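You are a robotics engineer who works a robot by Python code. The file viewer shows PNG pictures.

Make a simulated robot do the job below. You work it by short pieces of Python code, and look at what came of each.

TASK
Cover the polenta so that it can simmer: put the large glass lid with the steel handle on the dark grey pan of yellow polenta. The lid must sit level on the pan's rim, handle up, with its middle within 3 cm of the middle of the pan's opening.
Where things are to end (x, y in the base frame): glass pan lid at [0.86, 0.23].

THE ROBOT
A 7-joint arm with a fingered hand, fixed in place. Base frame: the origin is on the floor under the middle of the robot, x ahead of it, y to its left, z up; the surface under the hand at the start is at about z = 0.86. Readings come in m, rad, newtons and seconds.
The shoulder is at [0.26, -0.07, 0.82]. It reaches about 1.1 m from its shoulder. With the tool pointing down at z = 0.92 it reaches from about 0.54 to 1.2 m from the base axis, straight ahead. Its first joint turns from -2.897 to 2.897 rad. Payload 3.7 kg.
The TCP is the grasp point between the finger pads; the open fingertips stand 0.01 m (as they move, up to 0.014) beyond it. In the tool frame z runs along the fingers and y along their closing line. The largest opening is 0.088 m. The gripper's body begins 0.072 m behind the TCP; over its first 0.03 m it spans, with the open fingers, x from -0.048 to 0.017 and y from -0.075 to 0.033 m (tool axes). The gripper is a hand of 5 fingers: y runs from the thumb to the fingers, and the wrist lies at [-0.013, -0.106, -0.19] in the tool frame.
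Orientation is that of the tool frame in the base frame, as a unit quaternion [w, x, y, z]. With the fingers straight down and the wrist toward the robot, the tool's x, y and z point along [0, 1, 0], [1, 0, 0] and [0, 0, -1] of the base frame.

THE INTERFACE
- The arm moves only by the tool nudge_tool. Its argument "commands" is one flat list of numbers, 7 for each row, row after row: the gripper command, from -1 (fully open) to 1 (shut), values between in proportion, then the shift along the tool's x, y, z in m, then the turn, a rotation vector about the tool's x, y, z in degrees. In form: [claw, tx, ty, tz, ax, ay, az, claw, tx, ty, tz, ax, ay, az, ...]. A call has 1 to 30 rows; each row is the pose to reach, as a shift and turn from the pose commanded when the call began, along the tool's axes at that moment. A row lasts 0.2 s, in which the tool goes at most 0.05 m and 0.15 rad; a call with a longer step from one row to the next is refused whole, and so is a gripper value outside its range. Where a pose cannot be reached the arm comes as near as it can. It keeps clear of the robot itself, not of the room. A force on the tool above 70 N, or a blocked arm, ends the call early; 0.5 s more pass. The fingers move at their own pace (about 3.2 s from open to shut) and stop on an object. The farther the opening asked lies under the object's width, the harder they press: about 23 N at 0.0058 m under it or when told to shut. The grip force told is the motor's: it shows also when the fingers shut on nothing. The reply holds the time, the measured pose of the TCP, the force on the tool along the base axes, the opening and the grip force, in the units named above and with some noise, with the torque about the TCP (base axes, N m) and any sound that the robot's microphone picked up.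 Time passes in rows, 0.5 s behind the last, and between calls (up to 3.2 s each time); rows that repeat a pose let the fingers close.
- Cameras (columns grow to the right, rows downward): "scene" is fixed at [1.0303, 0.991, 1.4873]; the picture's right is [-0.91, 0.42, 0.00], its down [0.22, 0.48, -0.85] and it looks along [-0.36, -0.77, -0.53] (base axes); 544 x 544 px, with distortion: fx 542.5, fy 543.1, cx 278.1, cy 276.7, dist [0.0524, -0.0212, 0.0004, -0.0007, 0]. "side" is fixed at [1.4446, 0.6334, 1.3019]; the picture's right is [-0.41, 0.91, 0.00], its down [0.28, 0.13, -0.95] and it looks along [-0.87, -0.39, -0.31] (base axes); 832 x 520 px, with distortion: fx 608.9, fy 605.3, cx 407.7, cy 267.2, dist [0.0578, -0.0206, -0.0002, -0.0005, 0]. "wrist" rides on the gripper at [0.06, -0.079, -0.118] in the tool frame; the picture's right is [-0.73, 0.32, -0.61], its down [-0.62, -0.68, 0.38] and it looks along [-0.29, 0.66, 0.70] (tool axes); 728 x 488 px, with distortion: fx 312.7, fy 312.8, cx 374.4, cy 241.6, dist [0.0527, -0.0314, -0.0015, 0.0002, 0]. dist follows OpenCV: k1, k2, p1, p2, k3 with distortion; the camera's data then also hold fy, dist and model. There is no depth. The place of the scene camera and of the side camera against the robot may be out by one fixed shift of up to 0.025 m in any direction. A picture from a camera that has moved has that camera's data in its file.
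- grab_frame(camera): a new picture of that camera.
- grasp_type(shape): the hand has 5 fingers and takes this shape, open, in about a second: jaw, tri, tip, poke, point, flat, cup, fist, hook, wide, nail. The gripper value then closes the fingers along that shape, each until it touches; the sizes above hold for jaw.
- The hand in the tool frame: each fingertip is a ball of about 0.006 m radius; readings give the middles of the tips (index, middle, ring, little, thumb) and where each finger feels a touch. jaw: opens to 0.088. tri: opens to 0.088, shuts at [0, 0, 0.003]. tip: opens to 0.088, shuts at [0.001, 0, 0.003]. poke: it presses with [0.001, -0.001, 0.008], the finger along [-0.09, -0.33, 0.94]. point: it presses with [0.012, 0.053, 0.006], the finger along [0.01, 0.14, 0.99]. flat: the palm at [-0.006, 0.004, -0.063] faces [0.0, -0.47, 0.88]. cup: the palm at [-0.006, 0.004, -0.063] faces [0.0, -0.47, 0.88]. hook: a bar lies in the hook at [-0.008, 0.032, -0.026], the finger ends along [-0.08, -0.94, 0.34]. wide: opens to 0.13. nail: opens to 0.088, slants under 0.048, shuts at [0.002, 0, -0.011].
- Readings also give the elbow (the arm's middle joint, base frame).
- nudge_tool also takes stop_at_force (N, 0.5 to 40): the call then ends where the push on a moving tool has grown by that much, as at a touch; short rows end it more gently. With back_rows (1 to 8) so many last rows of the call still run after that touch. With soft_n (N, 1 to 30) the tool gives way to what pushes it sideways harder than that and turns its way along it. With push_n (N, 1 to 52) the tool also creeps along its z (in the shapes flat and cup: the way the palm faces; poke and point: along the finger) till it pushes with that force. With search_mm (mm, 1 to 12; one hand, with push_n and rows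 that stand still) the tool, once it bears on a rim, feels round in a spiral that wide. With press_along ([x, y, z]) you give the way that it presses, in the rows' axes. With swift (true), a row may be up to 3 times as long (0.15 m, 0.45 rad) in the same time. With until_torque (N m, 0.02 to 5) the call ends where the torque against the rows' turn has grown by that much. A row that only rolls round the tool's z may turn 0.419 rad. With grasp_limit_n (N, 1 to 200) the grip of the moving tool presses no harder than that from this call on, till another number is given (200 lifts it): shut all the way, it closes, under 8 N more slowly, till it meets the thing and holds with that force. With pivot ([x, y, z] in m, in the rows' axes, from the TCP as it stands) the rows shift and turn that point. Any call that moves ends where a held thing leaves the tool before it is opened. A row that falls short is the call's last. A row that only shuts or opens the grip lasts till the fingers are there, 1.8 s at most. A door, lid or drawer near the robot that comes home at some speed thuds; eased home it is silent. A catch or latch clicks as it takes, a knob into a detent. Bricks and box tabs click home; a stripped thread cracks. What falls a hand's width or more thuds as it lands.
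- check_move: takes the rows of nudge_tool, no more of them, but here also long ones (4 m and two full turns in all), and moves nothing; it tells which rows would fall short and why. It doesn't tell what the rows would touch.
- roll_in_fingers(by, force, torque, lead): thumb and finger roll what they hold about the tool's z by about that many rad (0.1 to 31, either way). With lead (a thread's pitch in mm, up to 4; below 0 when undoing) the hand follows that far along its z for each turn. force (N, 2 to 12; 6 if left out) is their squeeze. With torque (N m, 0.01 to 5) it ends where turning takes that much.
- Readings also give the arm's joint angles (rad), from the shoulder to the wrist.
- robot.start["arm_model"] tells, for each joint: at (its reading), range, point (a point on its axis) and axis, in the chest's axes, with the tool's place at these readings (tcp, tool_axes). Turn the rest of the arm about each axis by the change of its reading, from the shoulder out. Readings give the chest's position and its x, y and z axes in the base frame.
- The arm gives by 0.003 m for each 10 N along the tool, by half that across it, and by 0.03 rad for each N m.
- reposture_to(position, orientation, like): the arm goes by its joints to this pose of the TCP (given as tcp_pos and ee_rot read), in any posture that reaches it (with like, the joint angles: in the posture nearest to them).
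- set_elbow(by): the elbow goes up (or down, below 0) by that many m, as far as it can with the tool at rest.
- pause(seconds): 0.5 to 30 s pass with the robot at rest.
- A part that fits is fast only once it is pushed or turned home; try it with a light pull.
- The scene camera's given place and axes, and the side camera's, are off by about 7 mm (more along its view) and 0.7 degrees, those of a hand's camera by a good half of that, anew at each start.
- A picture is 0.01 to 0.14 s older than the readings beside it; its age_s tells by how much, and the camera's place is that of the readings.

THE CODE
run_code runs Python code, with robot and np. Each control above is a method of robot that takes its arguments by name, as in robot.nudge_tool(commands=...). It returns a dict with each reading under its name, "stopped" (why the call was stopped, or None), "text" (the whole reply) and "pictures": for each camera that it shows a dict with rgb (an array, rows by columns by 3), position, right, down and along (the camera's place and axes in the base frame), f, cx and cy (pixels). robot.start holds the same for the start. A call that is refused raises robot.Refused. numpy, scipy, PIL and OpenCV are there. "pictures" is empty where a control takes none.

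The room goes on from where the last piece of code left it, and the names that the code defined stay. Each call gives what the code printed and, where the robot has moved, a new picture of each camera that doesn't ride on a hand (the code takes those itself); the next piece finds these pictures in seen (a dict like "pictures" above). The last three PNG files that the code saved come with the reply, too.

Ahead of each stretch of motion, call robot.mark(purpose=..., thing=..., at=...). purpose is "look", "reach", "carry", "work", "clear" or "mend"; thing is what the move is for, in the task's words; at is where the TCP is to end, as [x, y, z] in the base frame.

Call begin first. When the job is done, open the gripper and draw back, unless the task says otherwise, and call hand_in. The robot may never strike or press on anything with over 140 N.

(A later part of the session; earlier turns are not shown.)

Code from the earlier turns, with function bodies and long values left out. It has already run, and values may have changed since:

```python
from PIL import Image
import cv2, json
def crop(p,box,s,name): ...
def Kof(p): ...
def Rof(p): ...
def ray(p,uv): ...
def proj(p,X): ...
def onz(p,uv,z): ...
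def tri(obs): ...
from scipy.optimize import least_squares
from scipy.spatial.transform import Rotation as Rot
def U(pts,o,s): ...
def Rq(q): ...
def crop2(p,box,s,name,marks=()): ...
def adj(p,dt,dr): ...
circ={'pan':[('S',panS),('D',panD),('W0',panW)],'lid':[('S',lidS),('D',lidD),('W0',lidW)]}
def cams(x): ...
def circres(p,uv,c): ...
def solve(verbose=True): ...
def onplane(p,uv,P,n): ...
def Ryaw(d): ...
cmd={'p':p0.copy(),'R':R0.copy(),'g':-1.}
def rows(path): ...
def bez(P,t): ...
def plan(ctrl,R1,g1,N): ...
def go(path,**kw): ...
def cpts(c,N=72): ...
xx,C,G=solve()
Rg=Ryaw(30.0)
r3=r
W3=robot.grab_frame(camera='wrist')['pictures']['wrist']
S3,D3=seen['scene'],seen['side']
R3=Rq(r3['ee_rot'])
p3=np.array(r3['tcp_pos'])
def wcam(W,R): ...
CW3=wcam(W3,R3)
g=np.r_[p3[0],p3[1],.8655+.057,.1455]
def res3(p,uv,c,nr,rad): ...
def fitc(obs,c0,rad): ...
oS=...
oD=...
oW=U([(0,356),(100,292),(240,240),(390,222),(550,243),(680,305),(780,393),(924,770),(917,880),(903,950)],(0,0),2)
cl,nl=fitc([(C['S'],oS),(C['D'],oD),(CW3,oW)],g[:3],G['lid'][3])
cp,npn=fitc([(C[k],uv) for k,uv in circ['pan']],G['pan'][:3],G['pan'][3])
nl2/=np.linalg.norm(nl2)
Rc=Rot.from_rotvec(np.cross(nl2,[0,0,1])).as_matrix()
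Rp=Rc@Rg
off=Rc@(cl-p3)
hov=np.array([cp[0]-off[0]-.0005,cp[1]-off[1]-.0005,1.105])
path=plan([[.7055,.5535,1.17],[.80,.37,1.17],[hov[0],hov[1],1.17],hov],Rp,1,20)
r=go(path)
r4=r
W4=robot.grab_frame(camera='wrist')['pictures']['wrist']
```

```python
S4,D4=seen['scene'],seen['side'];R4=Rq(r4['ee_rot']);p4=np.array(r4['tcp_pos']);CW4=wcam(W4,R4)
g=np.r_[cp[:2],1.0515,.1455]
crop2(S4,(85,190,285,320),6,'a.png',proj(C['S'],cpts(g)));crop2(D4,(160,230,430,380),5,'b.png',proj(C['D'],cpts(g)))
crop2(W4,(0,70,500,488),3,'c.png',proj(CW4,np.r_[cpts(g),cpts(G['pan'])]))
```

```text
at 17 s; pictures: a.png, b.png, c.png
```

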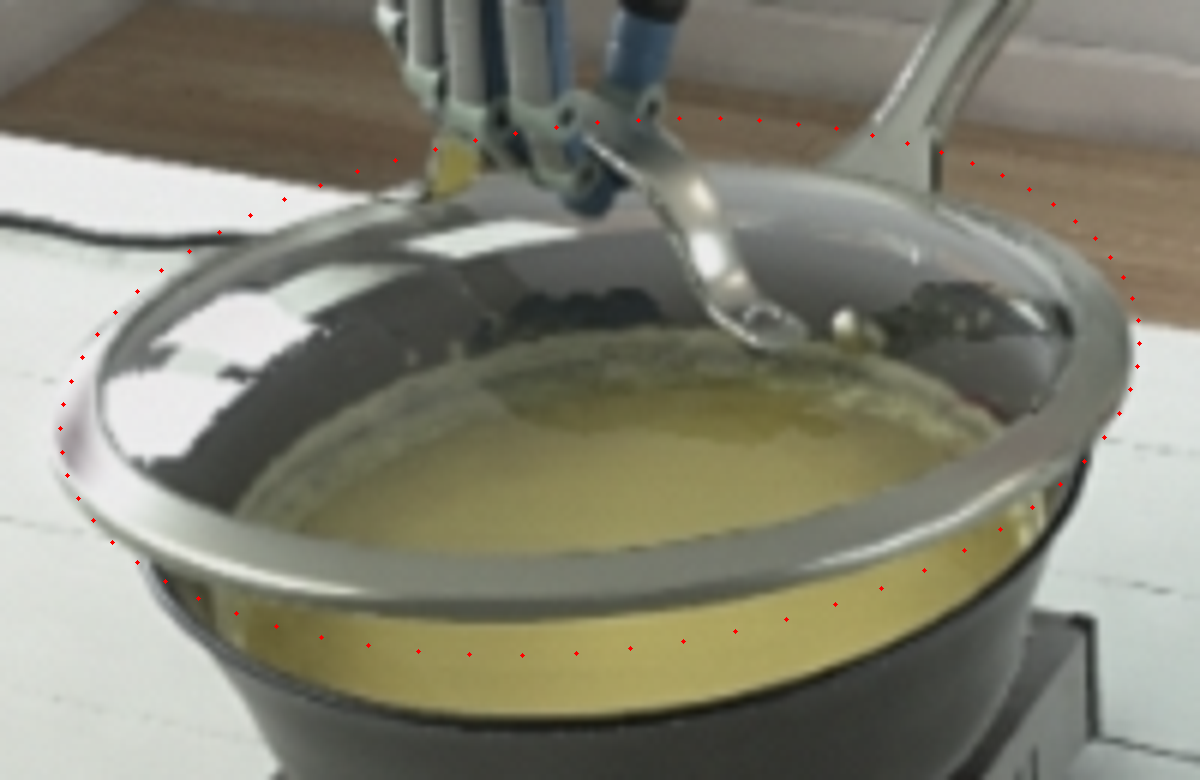

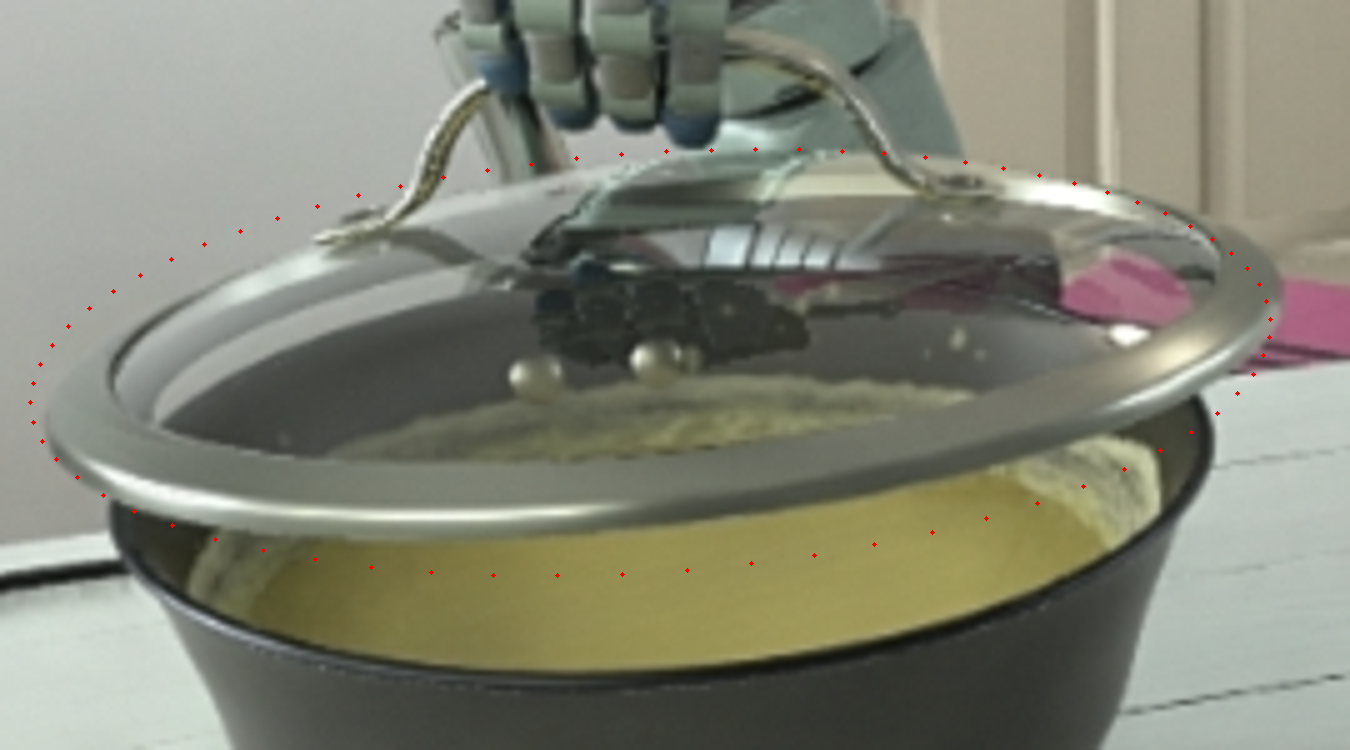

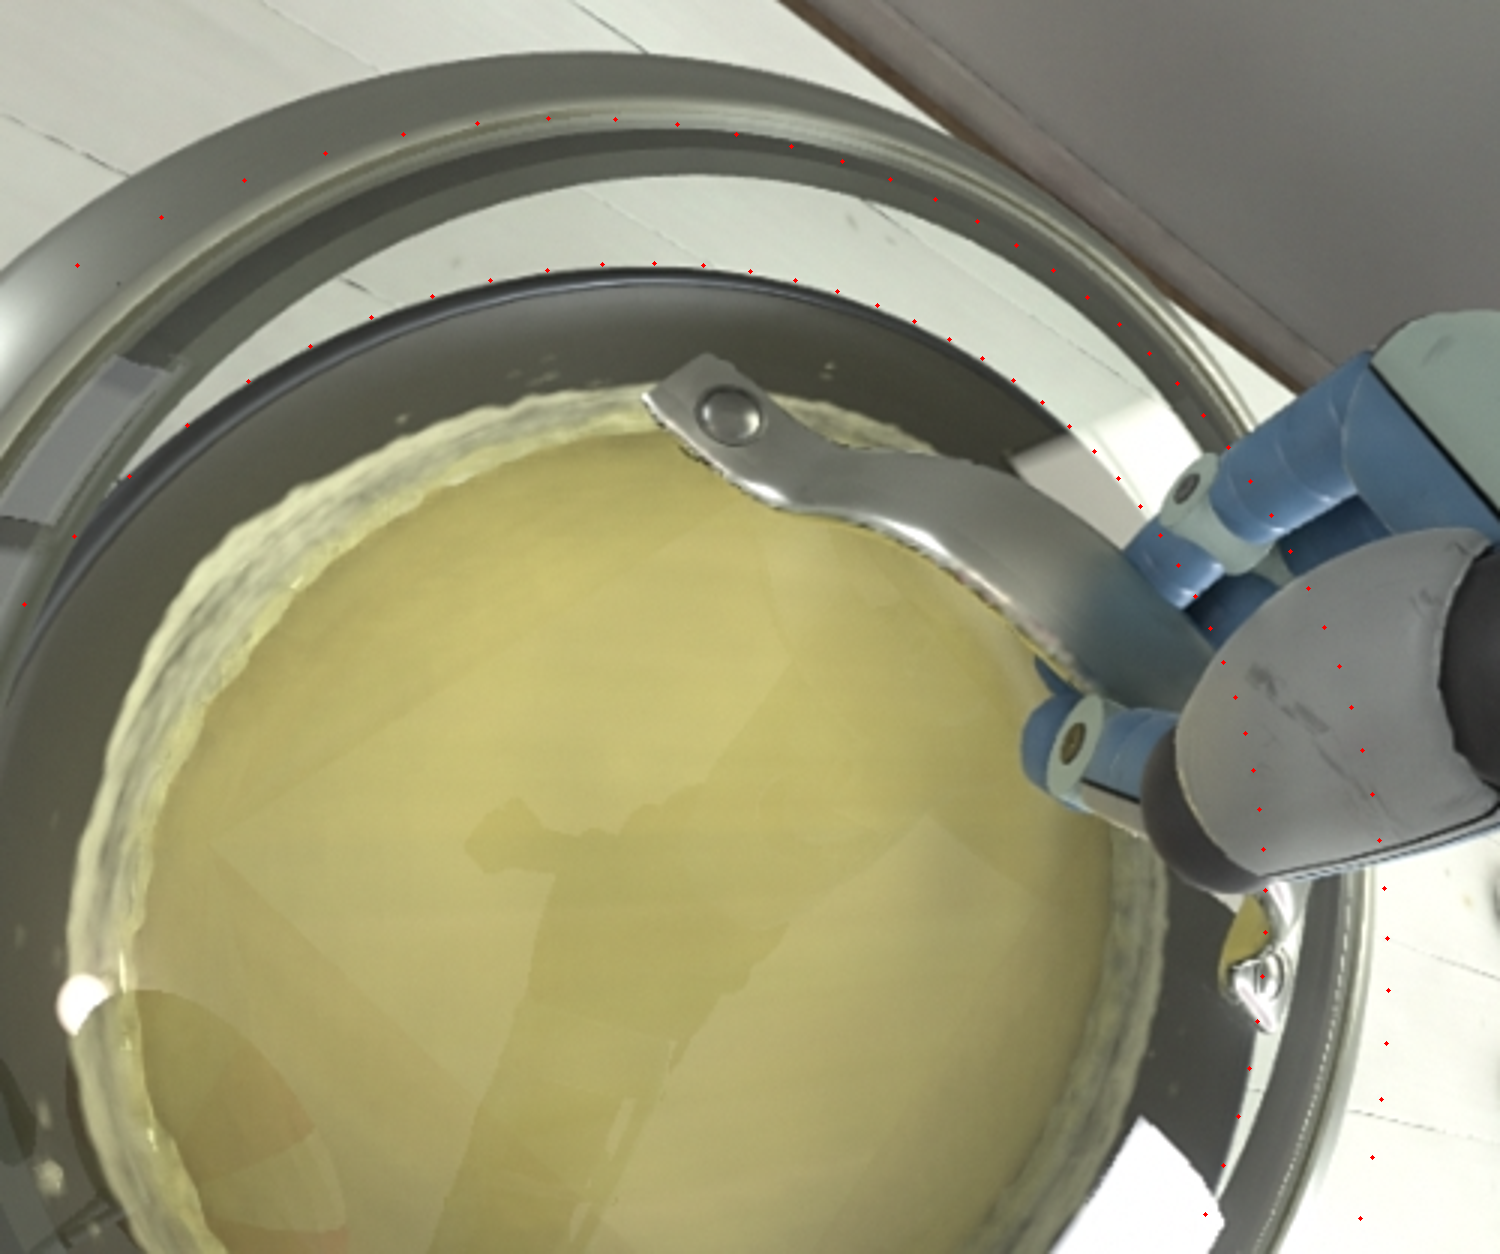

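```python
oS=U([(55,445),(80,375),(150,300),(250,243),(1000,215),(1090,268),(1133,345),(1105,425),(1020,495),(900,555),(720,605),(520,622),(350,610),(200,575),(100,520)],(85,190),6)
oD=U([(42,425),(70,370),(150,316),(1180,208),(1250,243),(1283,295),(1240,365),(1100,433),(900,487),(700,522),(450,540),(250,530),(110,495)],(160,230),5)
oW=U([(0,268),(130,177),(300,98),(450,61),(600,50),(780,74),(950,135),(1100,240),(1220,372),(1374,900),(1364,1030),(1340,1130)],(0,70),3)
cl,nl=fitc([(C['S'],oS),(C['D'],oD),(CW4,oW)],g[:3],G['lid'][3])
fitc([(C['S'],oS),(C['D'],oD)],g[:3],G['lid'][3])
sk=U([(170,415),(250,340),(345,276),(500,205),(690,174),(860,197),(1000,262),(1100,340),(1180,440),(1302,940),(1283,1050),(1245,1165)],(0,70),3)
fitc([(CW4,sk)],g[:3],G['lidskirt'][3])
pw=U([(150,458),(260,378),(400,311),(530,277),(660,267),(800,286),(920,330),(1040,410),(1255,1050),(1235,1150)],(0,70),3)
fitc([(C[k],uv) for k,uv in circ['pan']]+[(CW4,pw)],G['pan'][:3],G['pan'][3])
print(cl-p4)
W5=robot.grab_frame(camera='wrist')['pictures']['wrist']
print(np.abs(cv2.GaussianBlur(W5['rgb'],(0,0),1.5).astype(int)-cv2.GaussianBlur(W4['rgb'],(0,0),1.5)).max())
crop2(W5,(0,70,500,488),3,'c.png',oW)
```

```text
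centre [0.8681 0.2402 1.0526] normal [-0.0407 -0.0813  0.9959] tilt deg 5.22 rms 0.66
centre [0.8665 0.239  1.052 ] normal [-0.0373 -0.08    0.9961] tilt deg 5.06 rms 0.58
centre [0.8665 0.2352 1.0515] normal [ 0.0132 -0.1143  0.9934] tilt deg 6.61 rms 0.60
centre [0.864  0.2338 1.0199] normal [0.0016 0.0048 1.    ] tilt deg 0.29 rms 0.48
[ 0.0051  0.0054 -0.0526]
8
at 17 s; pictures: c.png
```

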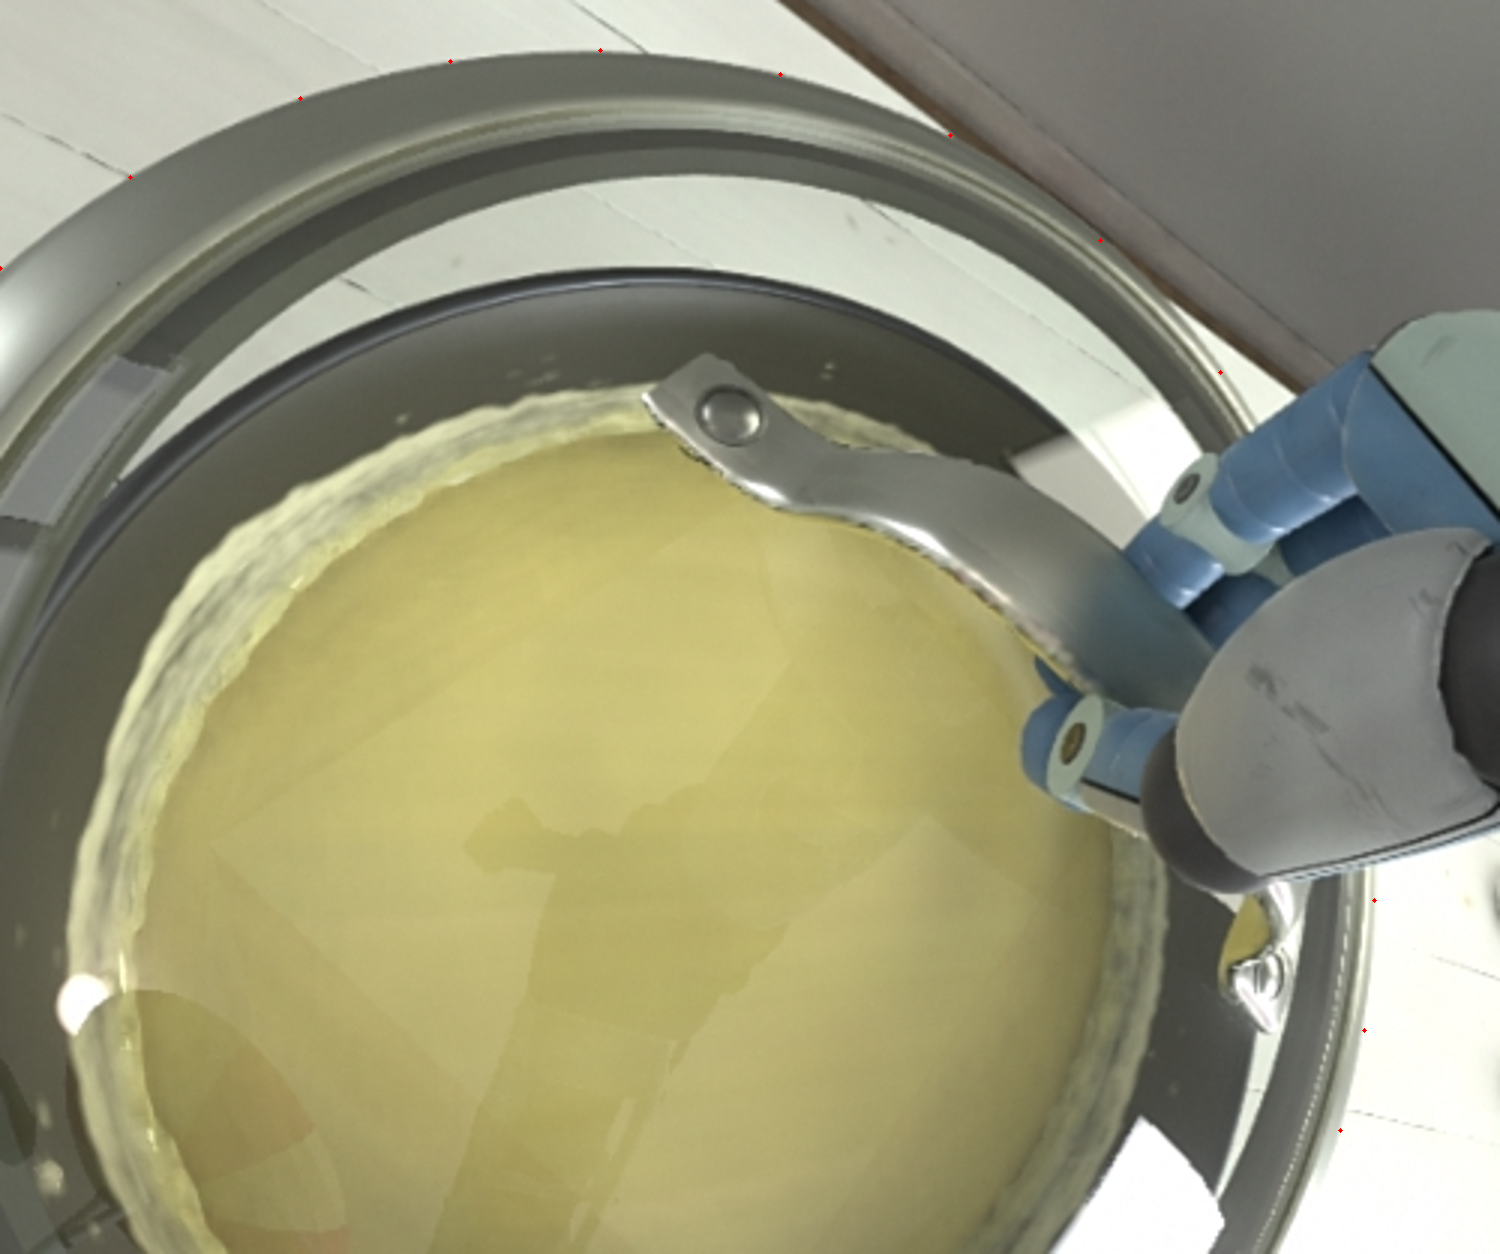

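```python
Rc=Rot.from_rotvec(np.cross(nl,[0,0,1])).as_matrix();Rp2=Rc@Rp
xy=np.array([.8622,.2326])
path=plan([np.r_[xy,1.089]],Rp2,1,4)
path+=[(1,np.r_[xy,z],Rp2) for z in [1.085,1.082,1.079]+list(np.arange(1.077,1.0605,-.002))]
robot.mark(purpose='carry',thing='glass pan lid',at=[.862,.233,1.07])
r=go(path,stop_at_force=6);r5=r
W5=robot.grab_frame(camera='wrist')['pictures']['wrist']
g=np.r_[cp[:2],1.02,.1455]
crop2(seen['scene'],(85,200,285,340),6,'a.png',proj(C['S'],cpts(g)));crop2(seen['side'],(160,240,430,400),5,'b.png',proj(C['D'],cpts(g)))
crop2(W5,(0,70,500,488),3,'c.png')
```

```text
t: 19.7
tcp_pos: [0.8621, 0.2343, 1.0743]
ee_rot: [0.024, 0.499, 0.864, -0.053]
contact_force: [0.7, -0.6, -6.6]
torque: [-0.05, 0.08, -0.04]
width: 0.003
grasp_force: 22.4
shape: jaw
fingertips: [[0.0042, 0.0068, 0.0028], [-0.0085, 0.0002, -0.0003], [-0.0233, 0.0038, -0.0016], [-0.0361, 0.0123, -0.0117], [-0.0013, -0.0047, 0.0015]]
touch: [[0.0051, 0.014, -0.015], [-0.009, 0.0122, -0.0133], [-0.0243, 0.0091, -0.0106], [-0.0359, 0.0088, -0.0099], [-0.001, -0.0086, -0.011]]
joint angles: [0.243, 0.415, 1.045, 1.368, -0.604, 1.021, 0.286]
elbow: [0.472, -0.0828, 1.2398]
joints allow a turn about the tool's z of: [1.92, -1.745]
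chest position: [0.2611, -0.0009, 0.8193]
chest axes: [[1.0, 0.0, -0.0014], [0.0, 1.0, 0.0], [0.0014, 0.0, 1.0]]
stopped in row 13: the force on the tool changed by as much as was asked; the commanded pose now lies on the row's line, as far along as the tool got
stopped: stopped in row 13: the force on the tool changed by as much as was asked; the commanded pose now lies on the row's line, as far along as the tool got cmd [0.8622 0.2326 1.061 ]
at 20 s; pictures: scene, side, a.png, b.png, c.png
```

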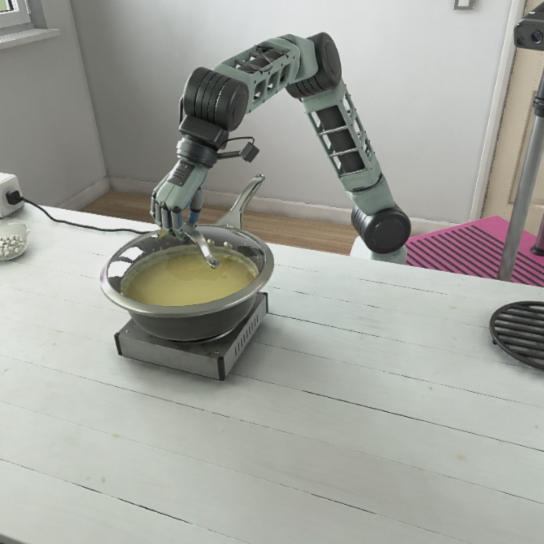

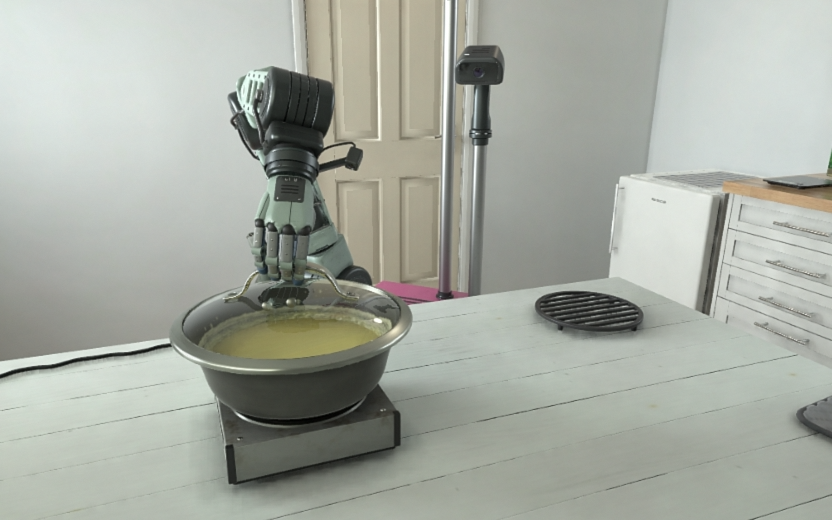

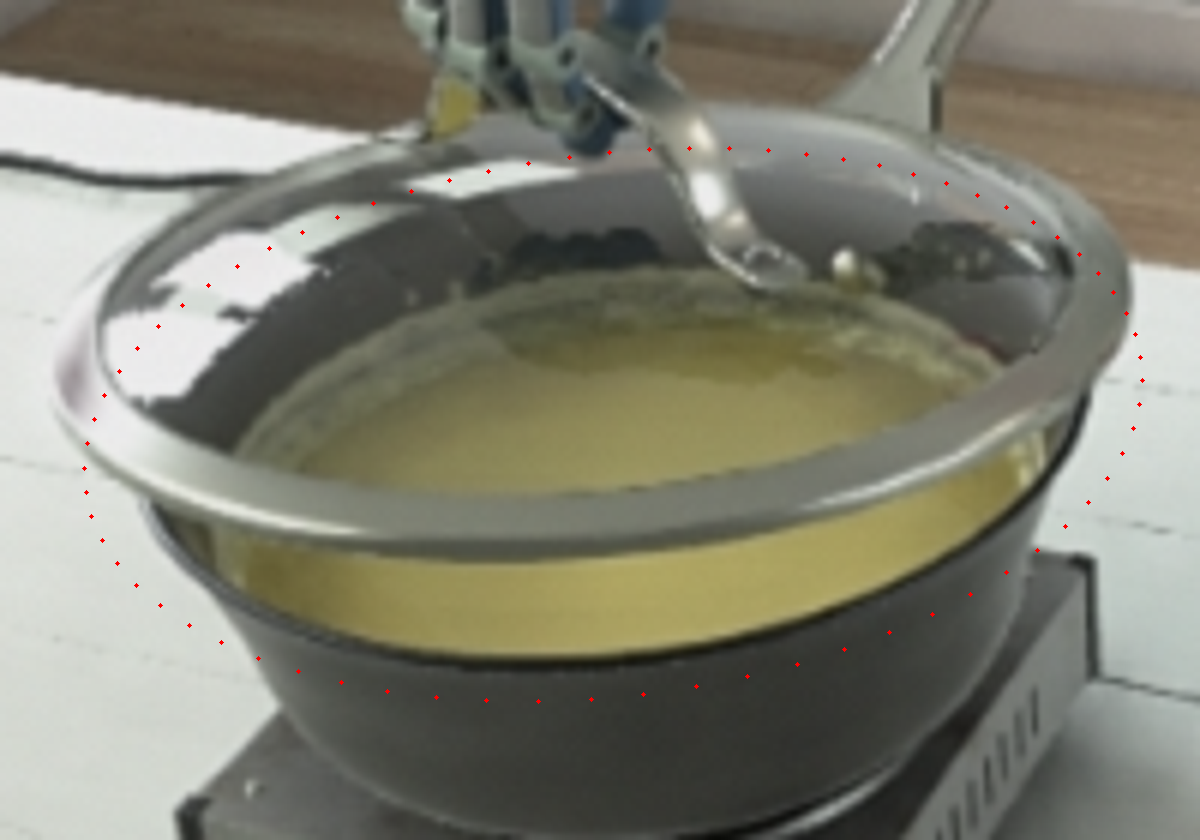

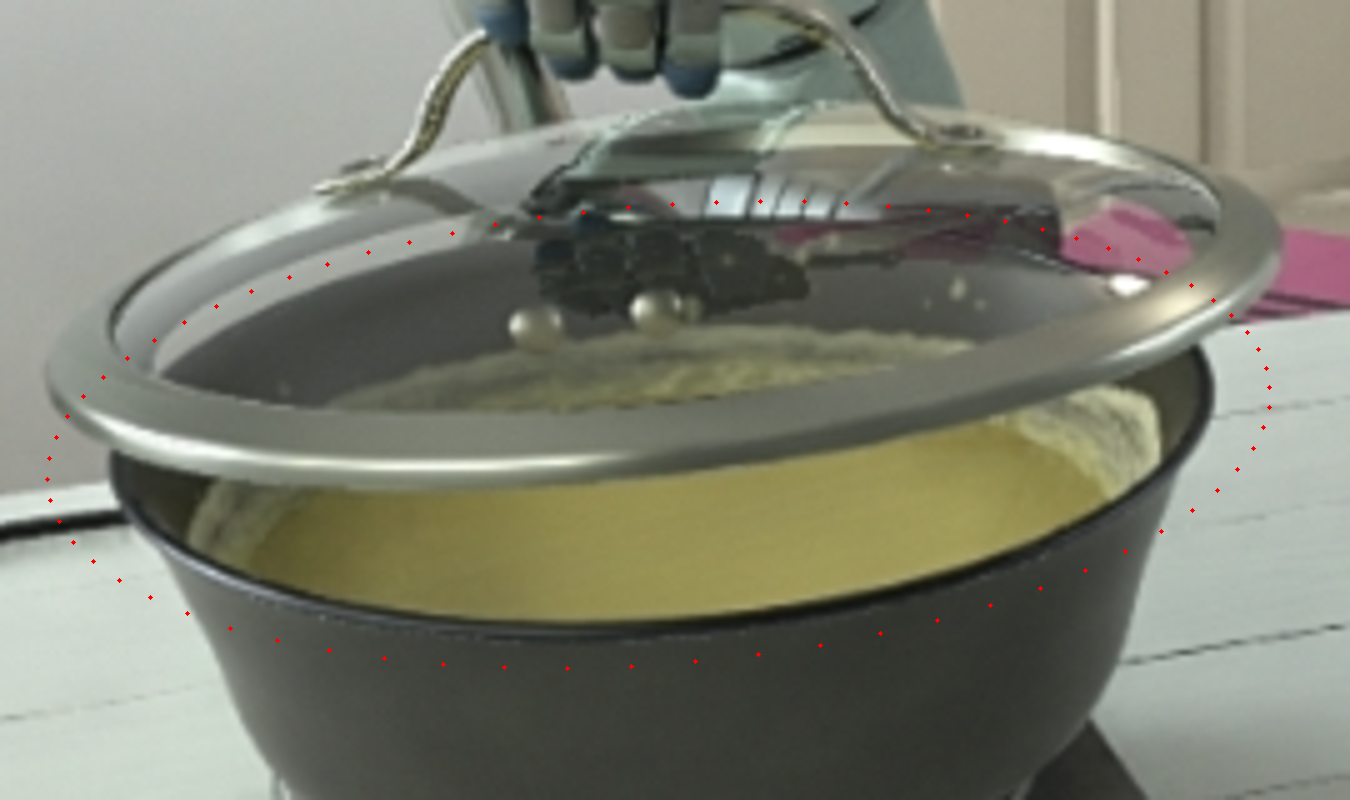

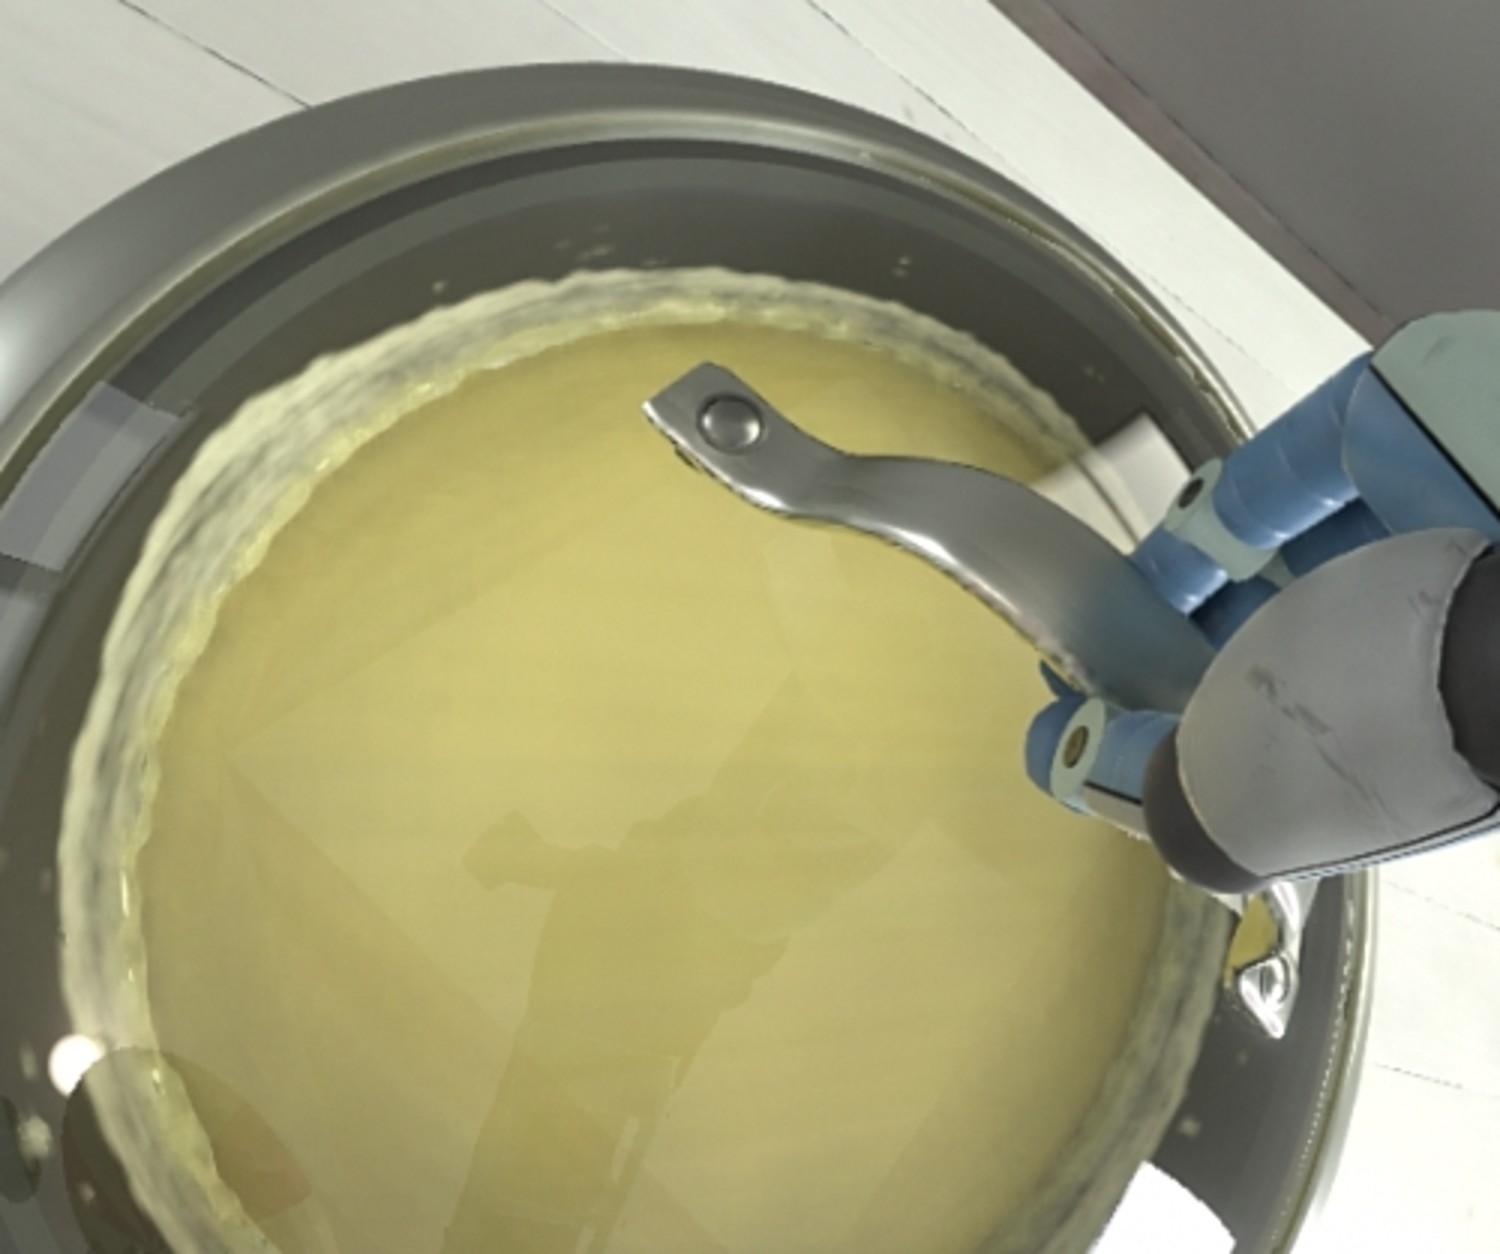

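```python
crop2(seen['scene'],(85,200,285,340),6,'a.png',proj(C['S'],cpts(g)));crop2(seen['side'],(160,240,430,400),5,'b.png',proj(C['D'],cpts(g)))
```

```text
at 20 s; pictures: a.png, b.png
```

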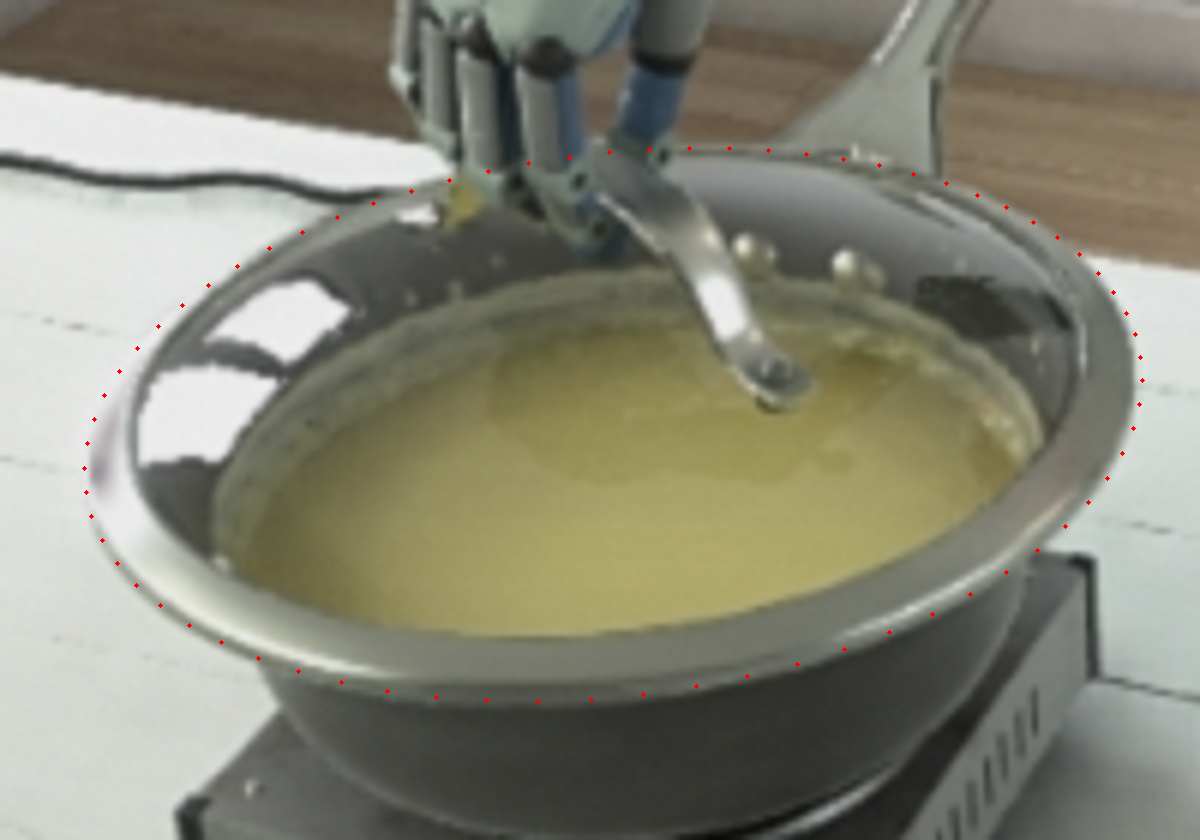

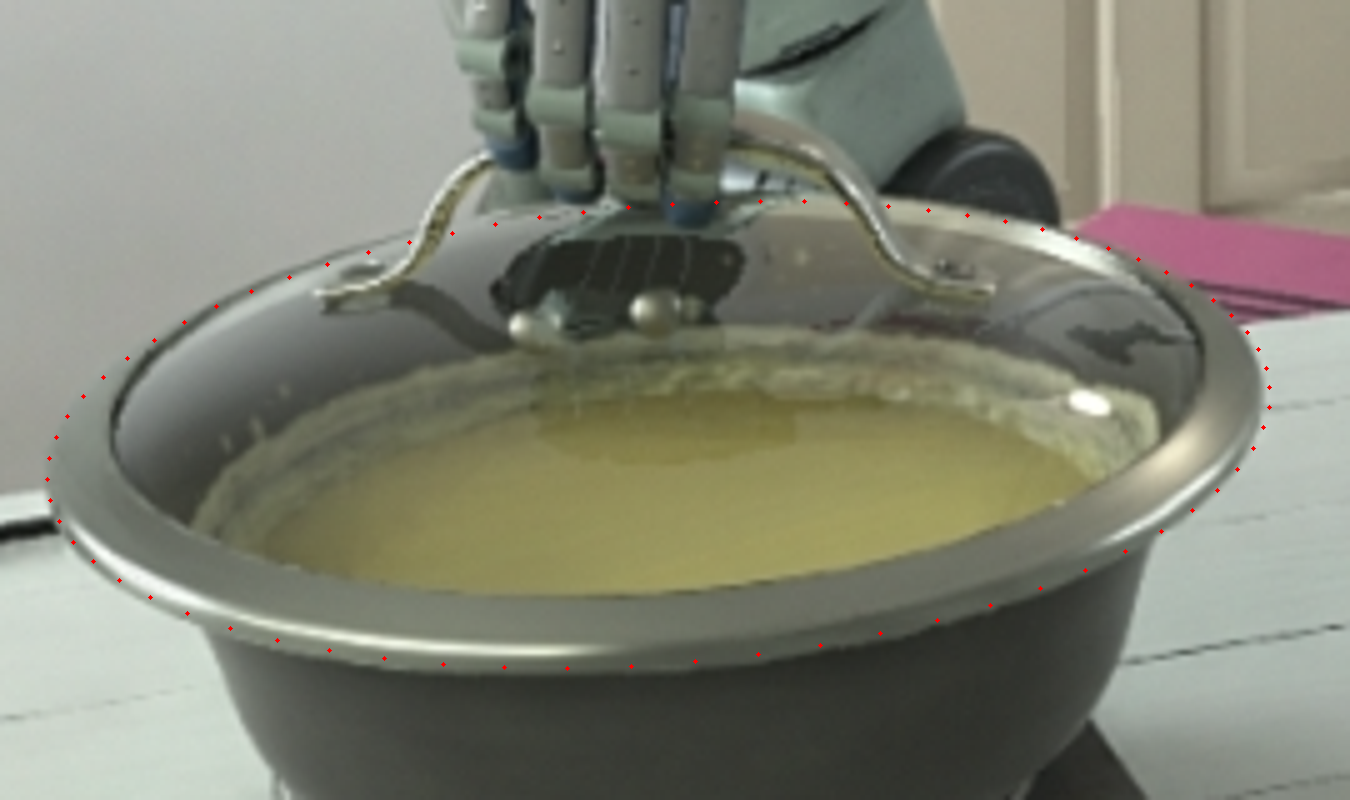

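```python
cmd['p']=np.r_[xy,1.0738]
end=np.array([.76,.21,1.25])
robot.mark(purpose='clear',thing='glass pan lid',at=end.tolist())
pd=np.r_[xy,1.072]
r=go([(1,pd,Rp2),(-.2,pd,Rp2)])
if r['stopped'] is None and r['width']>.04 and not r.get('touch'):
    r=go(plan([np.r_[xy,1.15],np.r_[xy,1.21],end],Rg,-1,10))
```

```text
t: 21.4
tcp_pos: [0.8619, 0.2347, 1.0725]
ee_rot: [0.025, 0.499, 0.865, -0.052]
contact_force: [0.5, 0.5, 0.6]
torque: [0.0, -0.01, -0.03]
width: 0.0514
grasp_force: 0.0
shape: jaw
fingertips: [[0.0046, 0.0323, 0.0031], [-0.0089, 0.0318, 0.0033], [-0.0232, 0.0316, -0.0003], [-0.0351, 0.0337, -0.0088], [0.0001, -0.0328, 0.0019]]
joint angles: [0.246, 0.412, 1.045, 1.377, -0.602, 1.011, 0.288]
elbow: [0.4707, -0.0834, 1.2417]
joints allow a turn about the tool's z of: [1.92, -1.745]
chest position: [0.261, -0.0009, 0.8194]
chest axes: [[1.0, 0.0, -0.0012], [0.0, 1.0, 0.0], [0.0012, 0.0, 1.0]]
stopped: None cmd [0.8622 0.2326 1.072 ]
t: 23.9
tcp_pos: [0.7587, 0.211, 1.2499]
ee_rot: [0.001, 0.5, 0.866, 0.001]
contact_force: [-0.1, 0.3, -0.7]
torque: [-0.02, 0.0, 0.05]
width: 0.0805
grasp_force: 0.0
shape: jaw
fingertips: [[0.0045, 0.0504, 0.0022], [-0.0087, 0.0499, 0.0031], [-0.0235, 0.0508, 0.001], [-0.0359, 0.0474, -0.0165], [-0.0002, -0.0492, 0.0003]]
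joint angles: [0.48, 0.175, 1.19, 1.196, -0.253, 1.23, 0.131]
elbow: [0.3639, -0.08, 1.2763]
joints allow a turn about the tool's z of: [1.396, -1.571]
chest position: [0.2609, -0.001, 0.8194]
chest axes: [[1.0, 0.0, -0.001], [0.0, 1.0, 0.0001], [0.001, -0.0001, 1.0]]
stopped: None cmd [0.76 0.21 1.25]
at 24 s; pictures: scene, side
```

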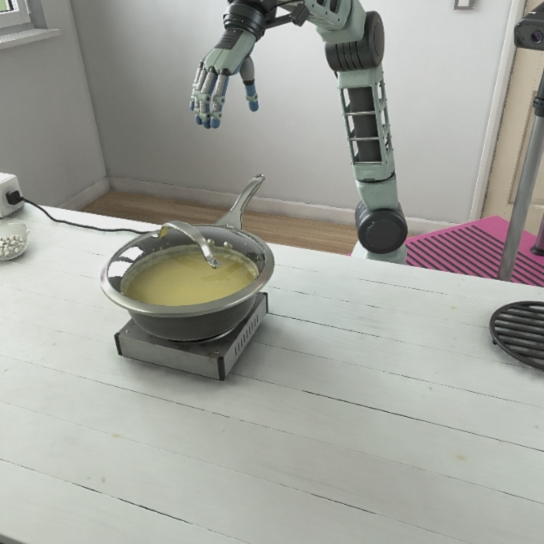

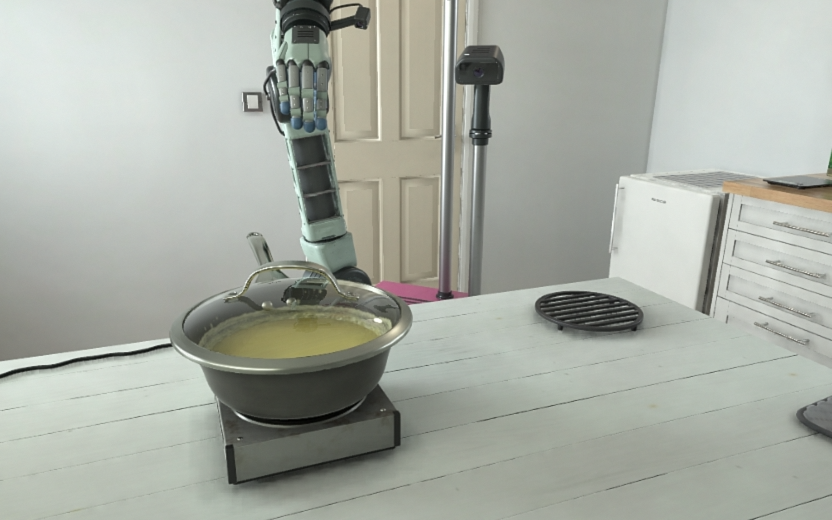

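```python
crop2(seen['scene'],(85,165,285,340),5,'a.png',proj(C['S'],cpts(g)));crop2(seen['side'],(160,225,430,400),4,'b.png',proj(C['D'],cpts(g)))
W6=robot.grab_frame(camera='wrist')['pictures']['wrist']
crop2(W6,(100,100,560,488),2,'c.png',proj(wcam(W6,Rq(r['ee_rot'])),cpts(g)))
```

```text
at 26 s; pictures: a.png, b.png, c.png
```

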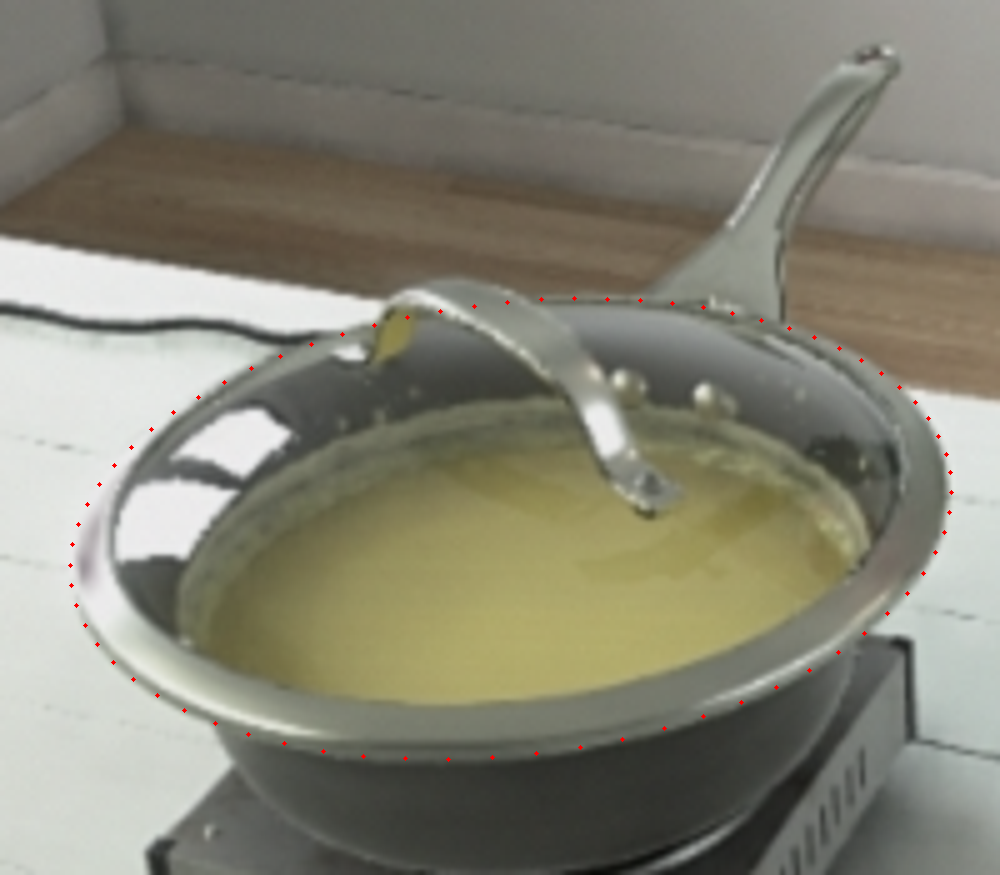

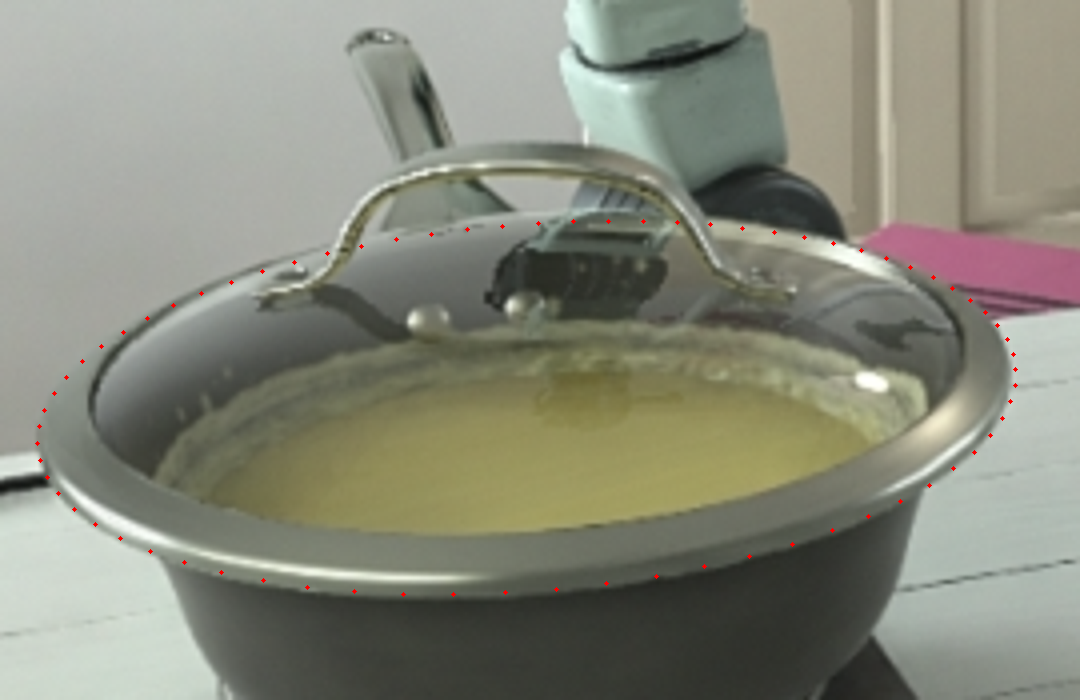

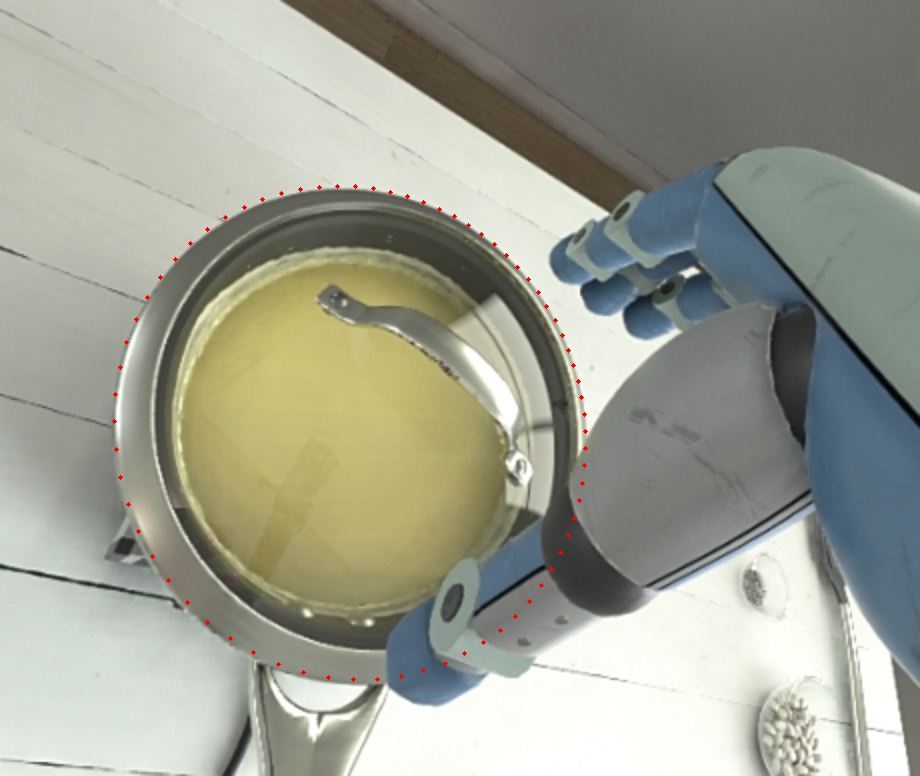

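Request:
hand_in()

```text
Handed in.
```

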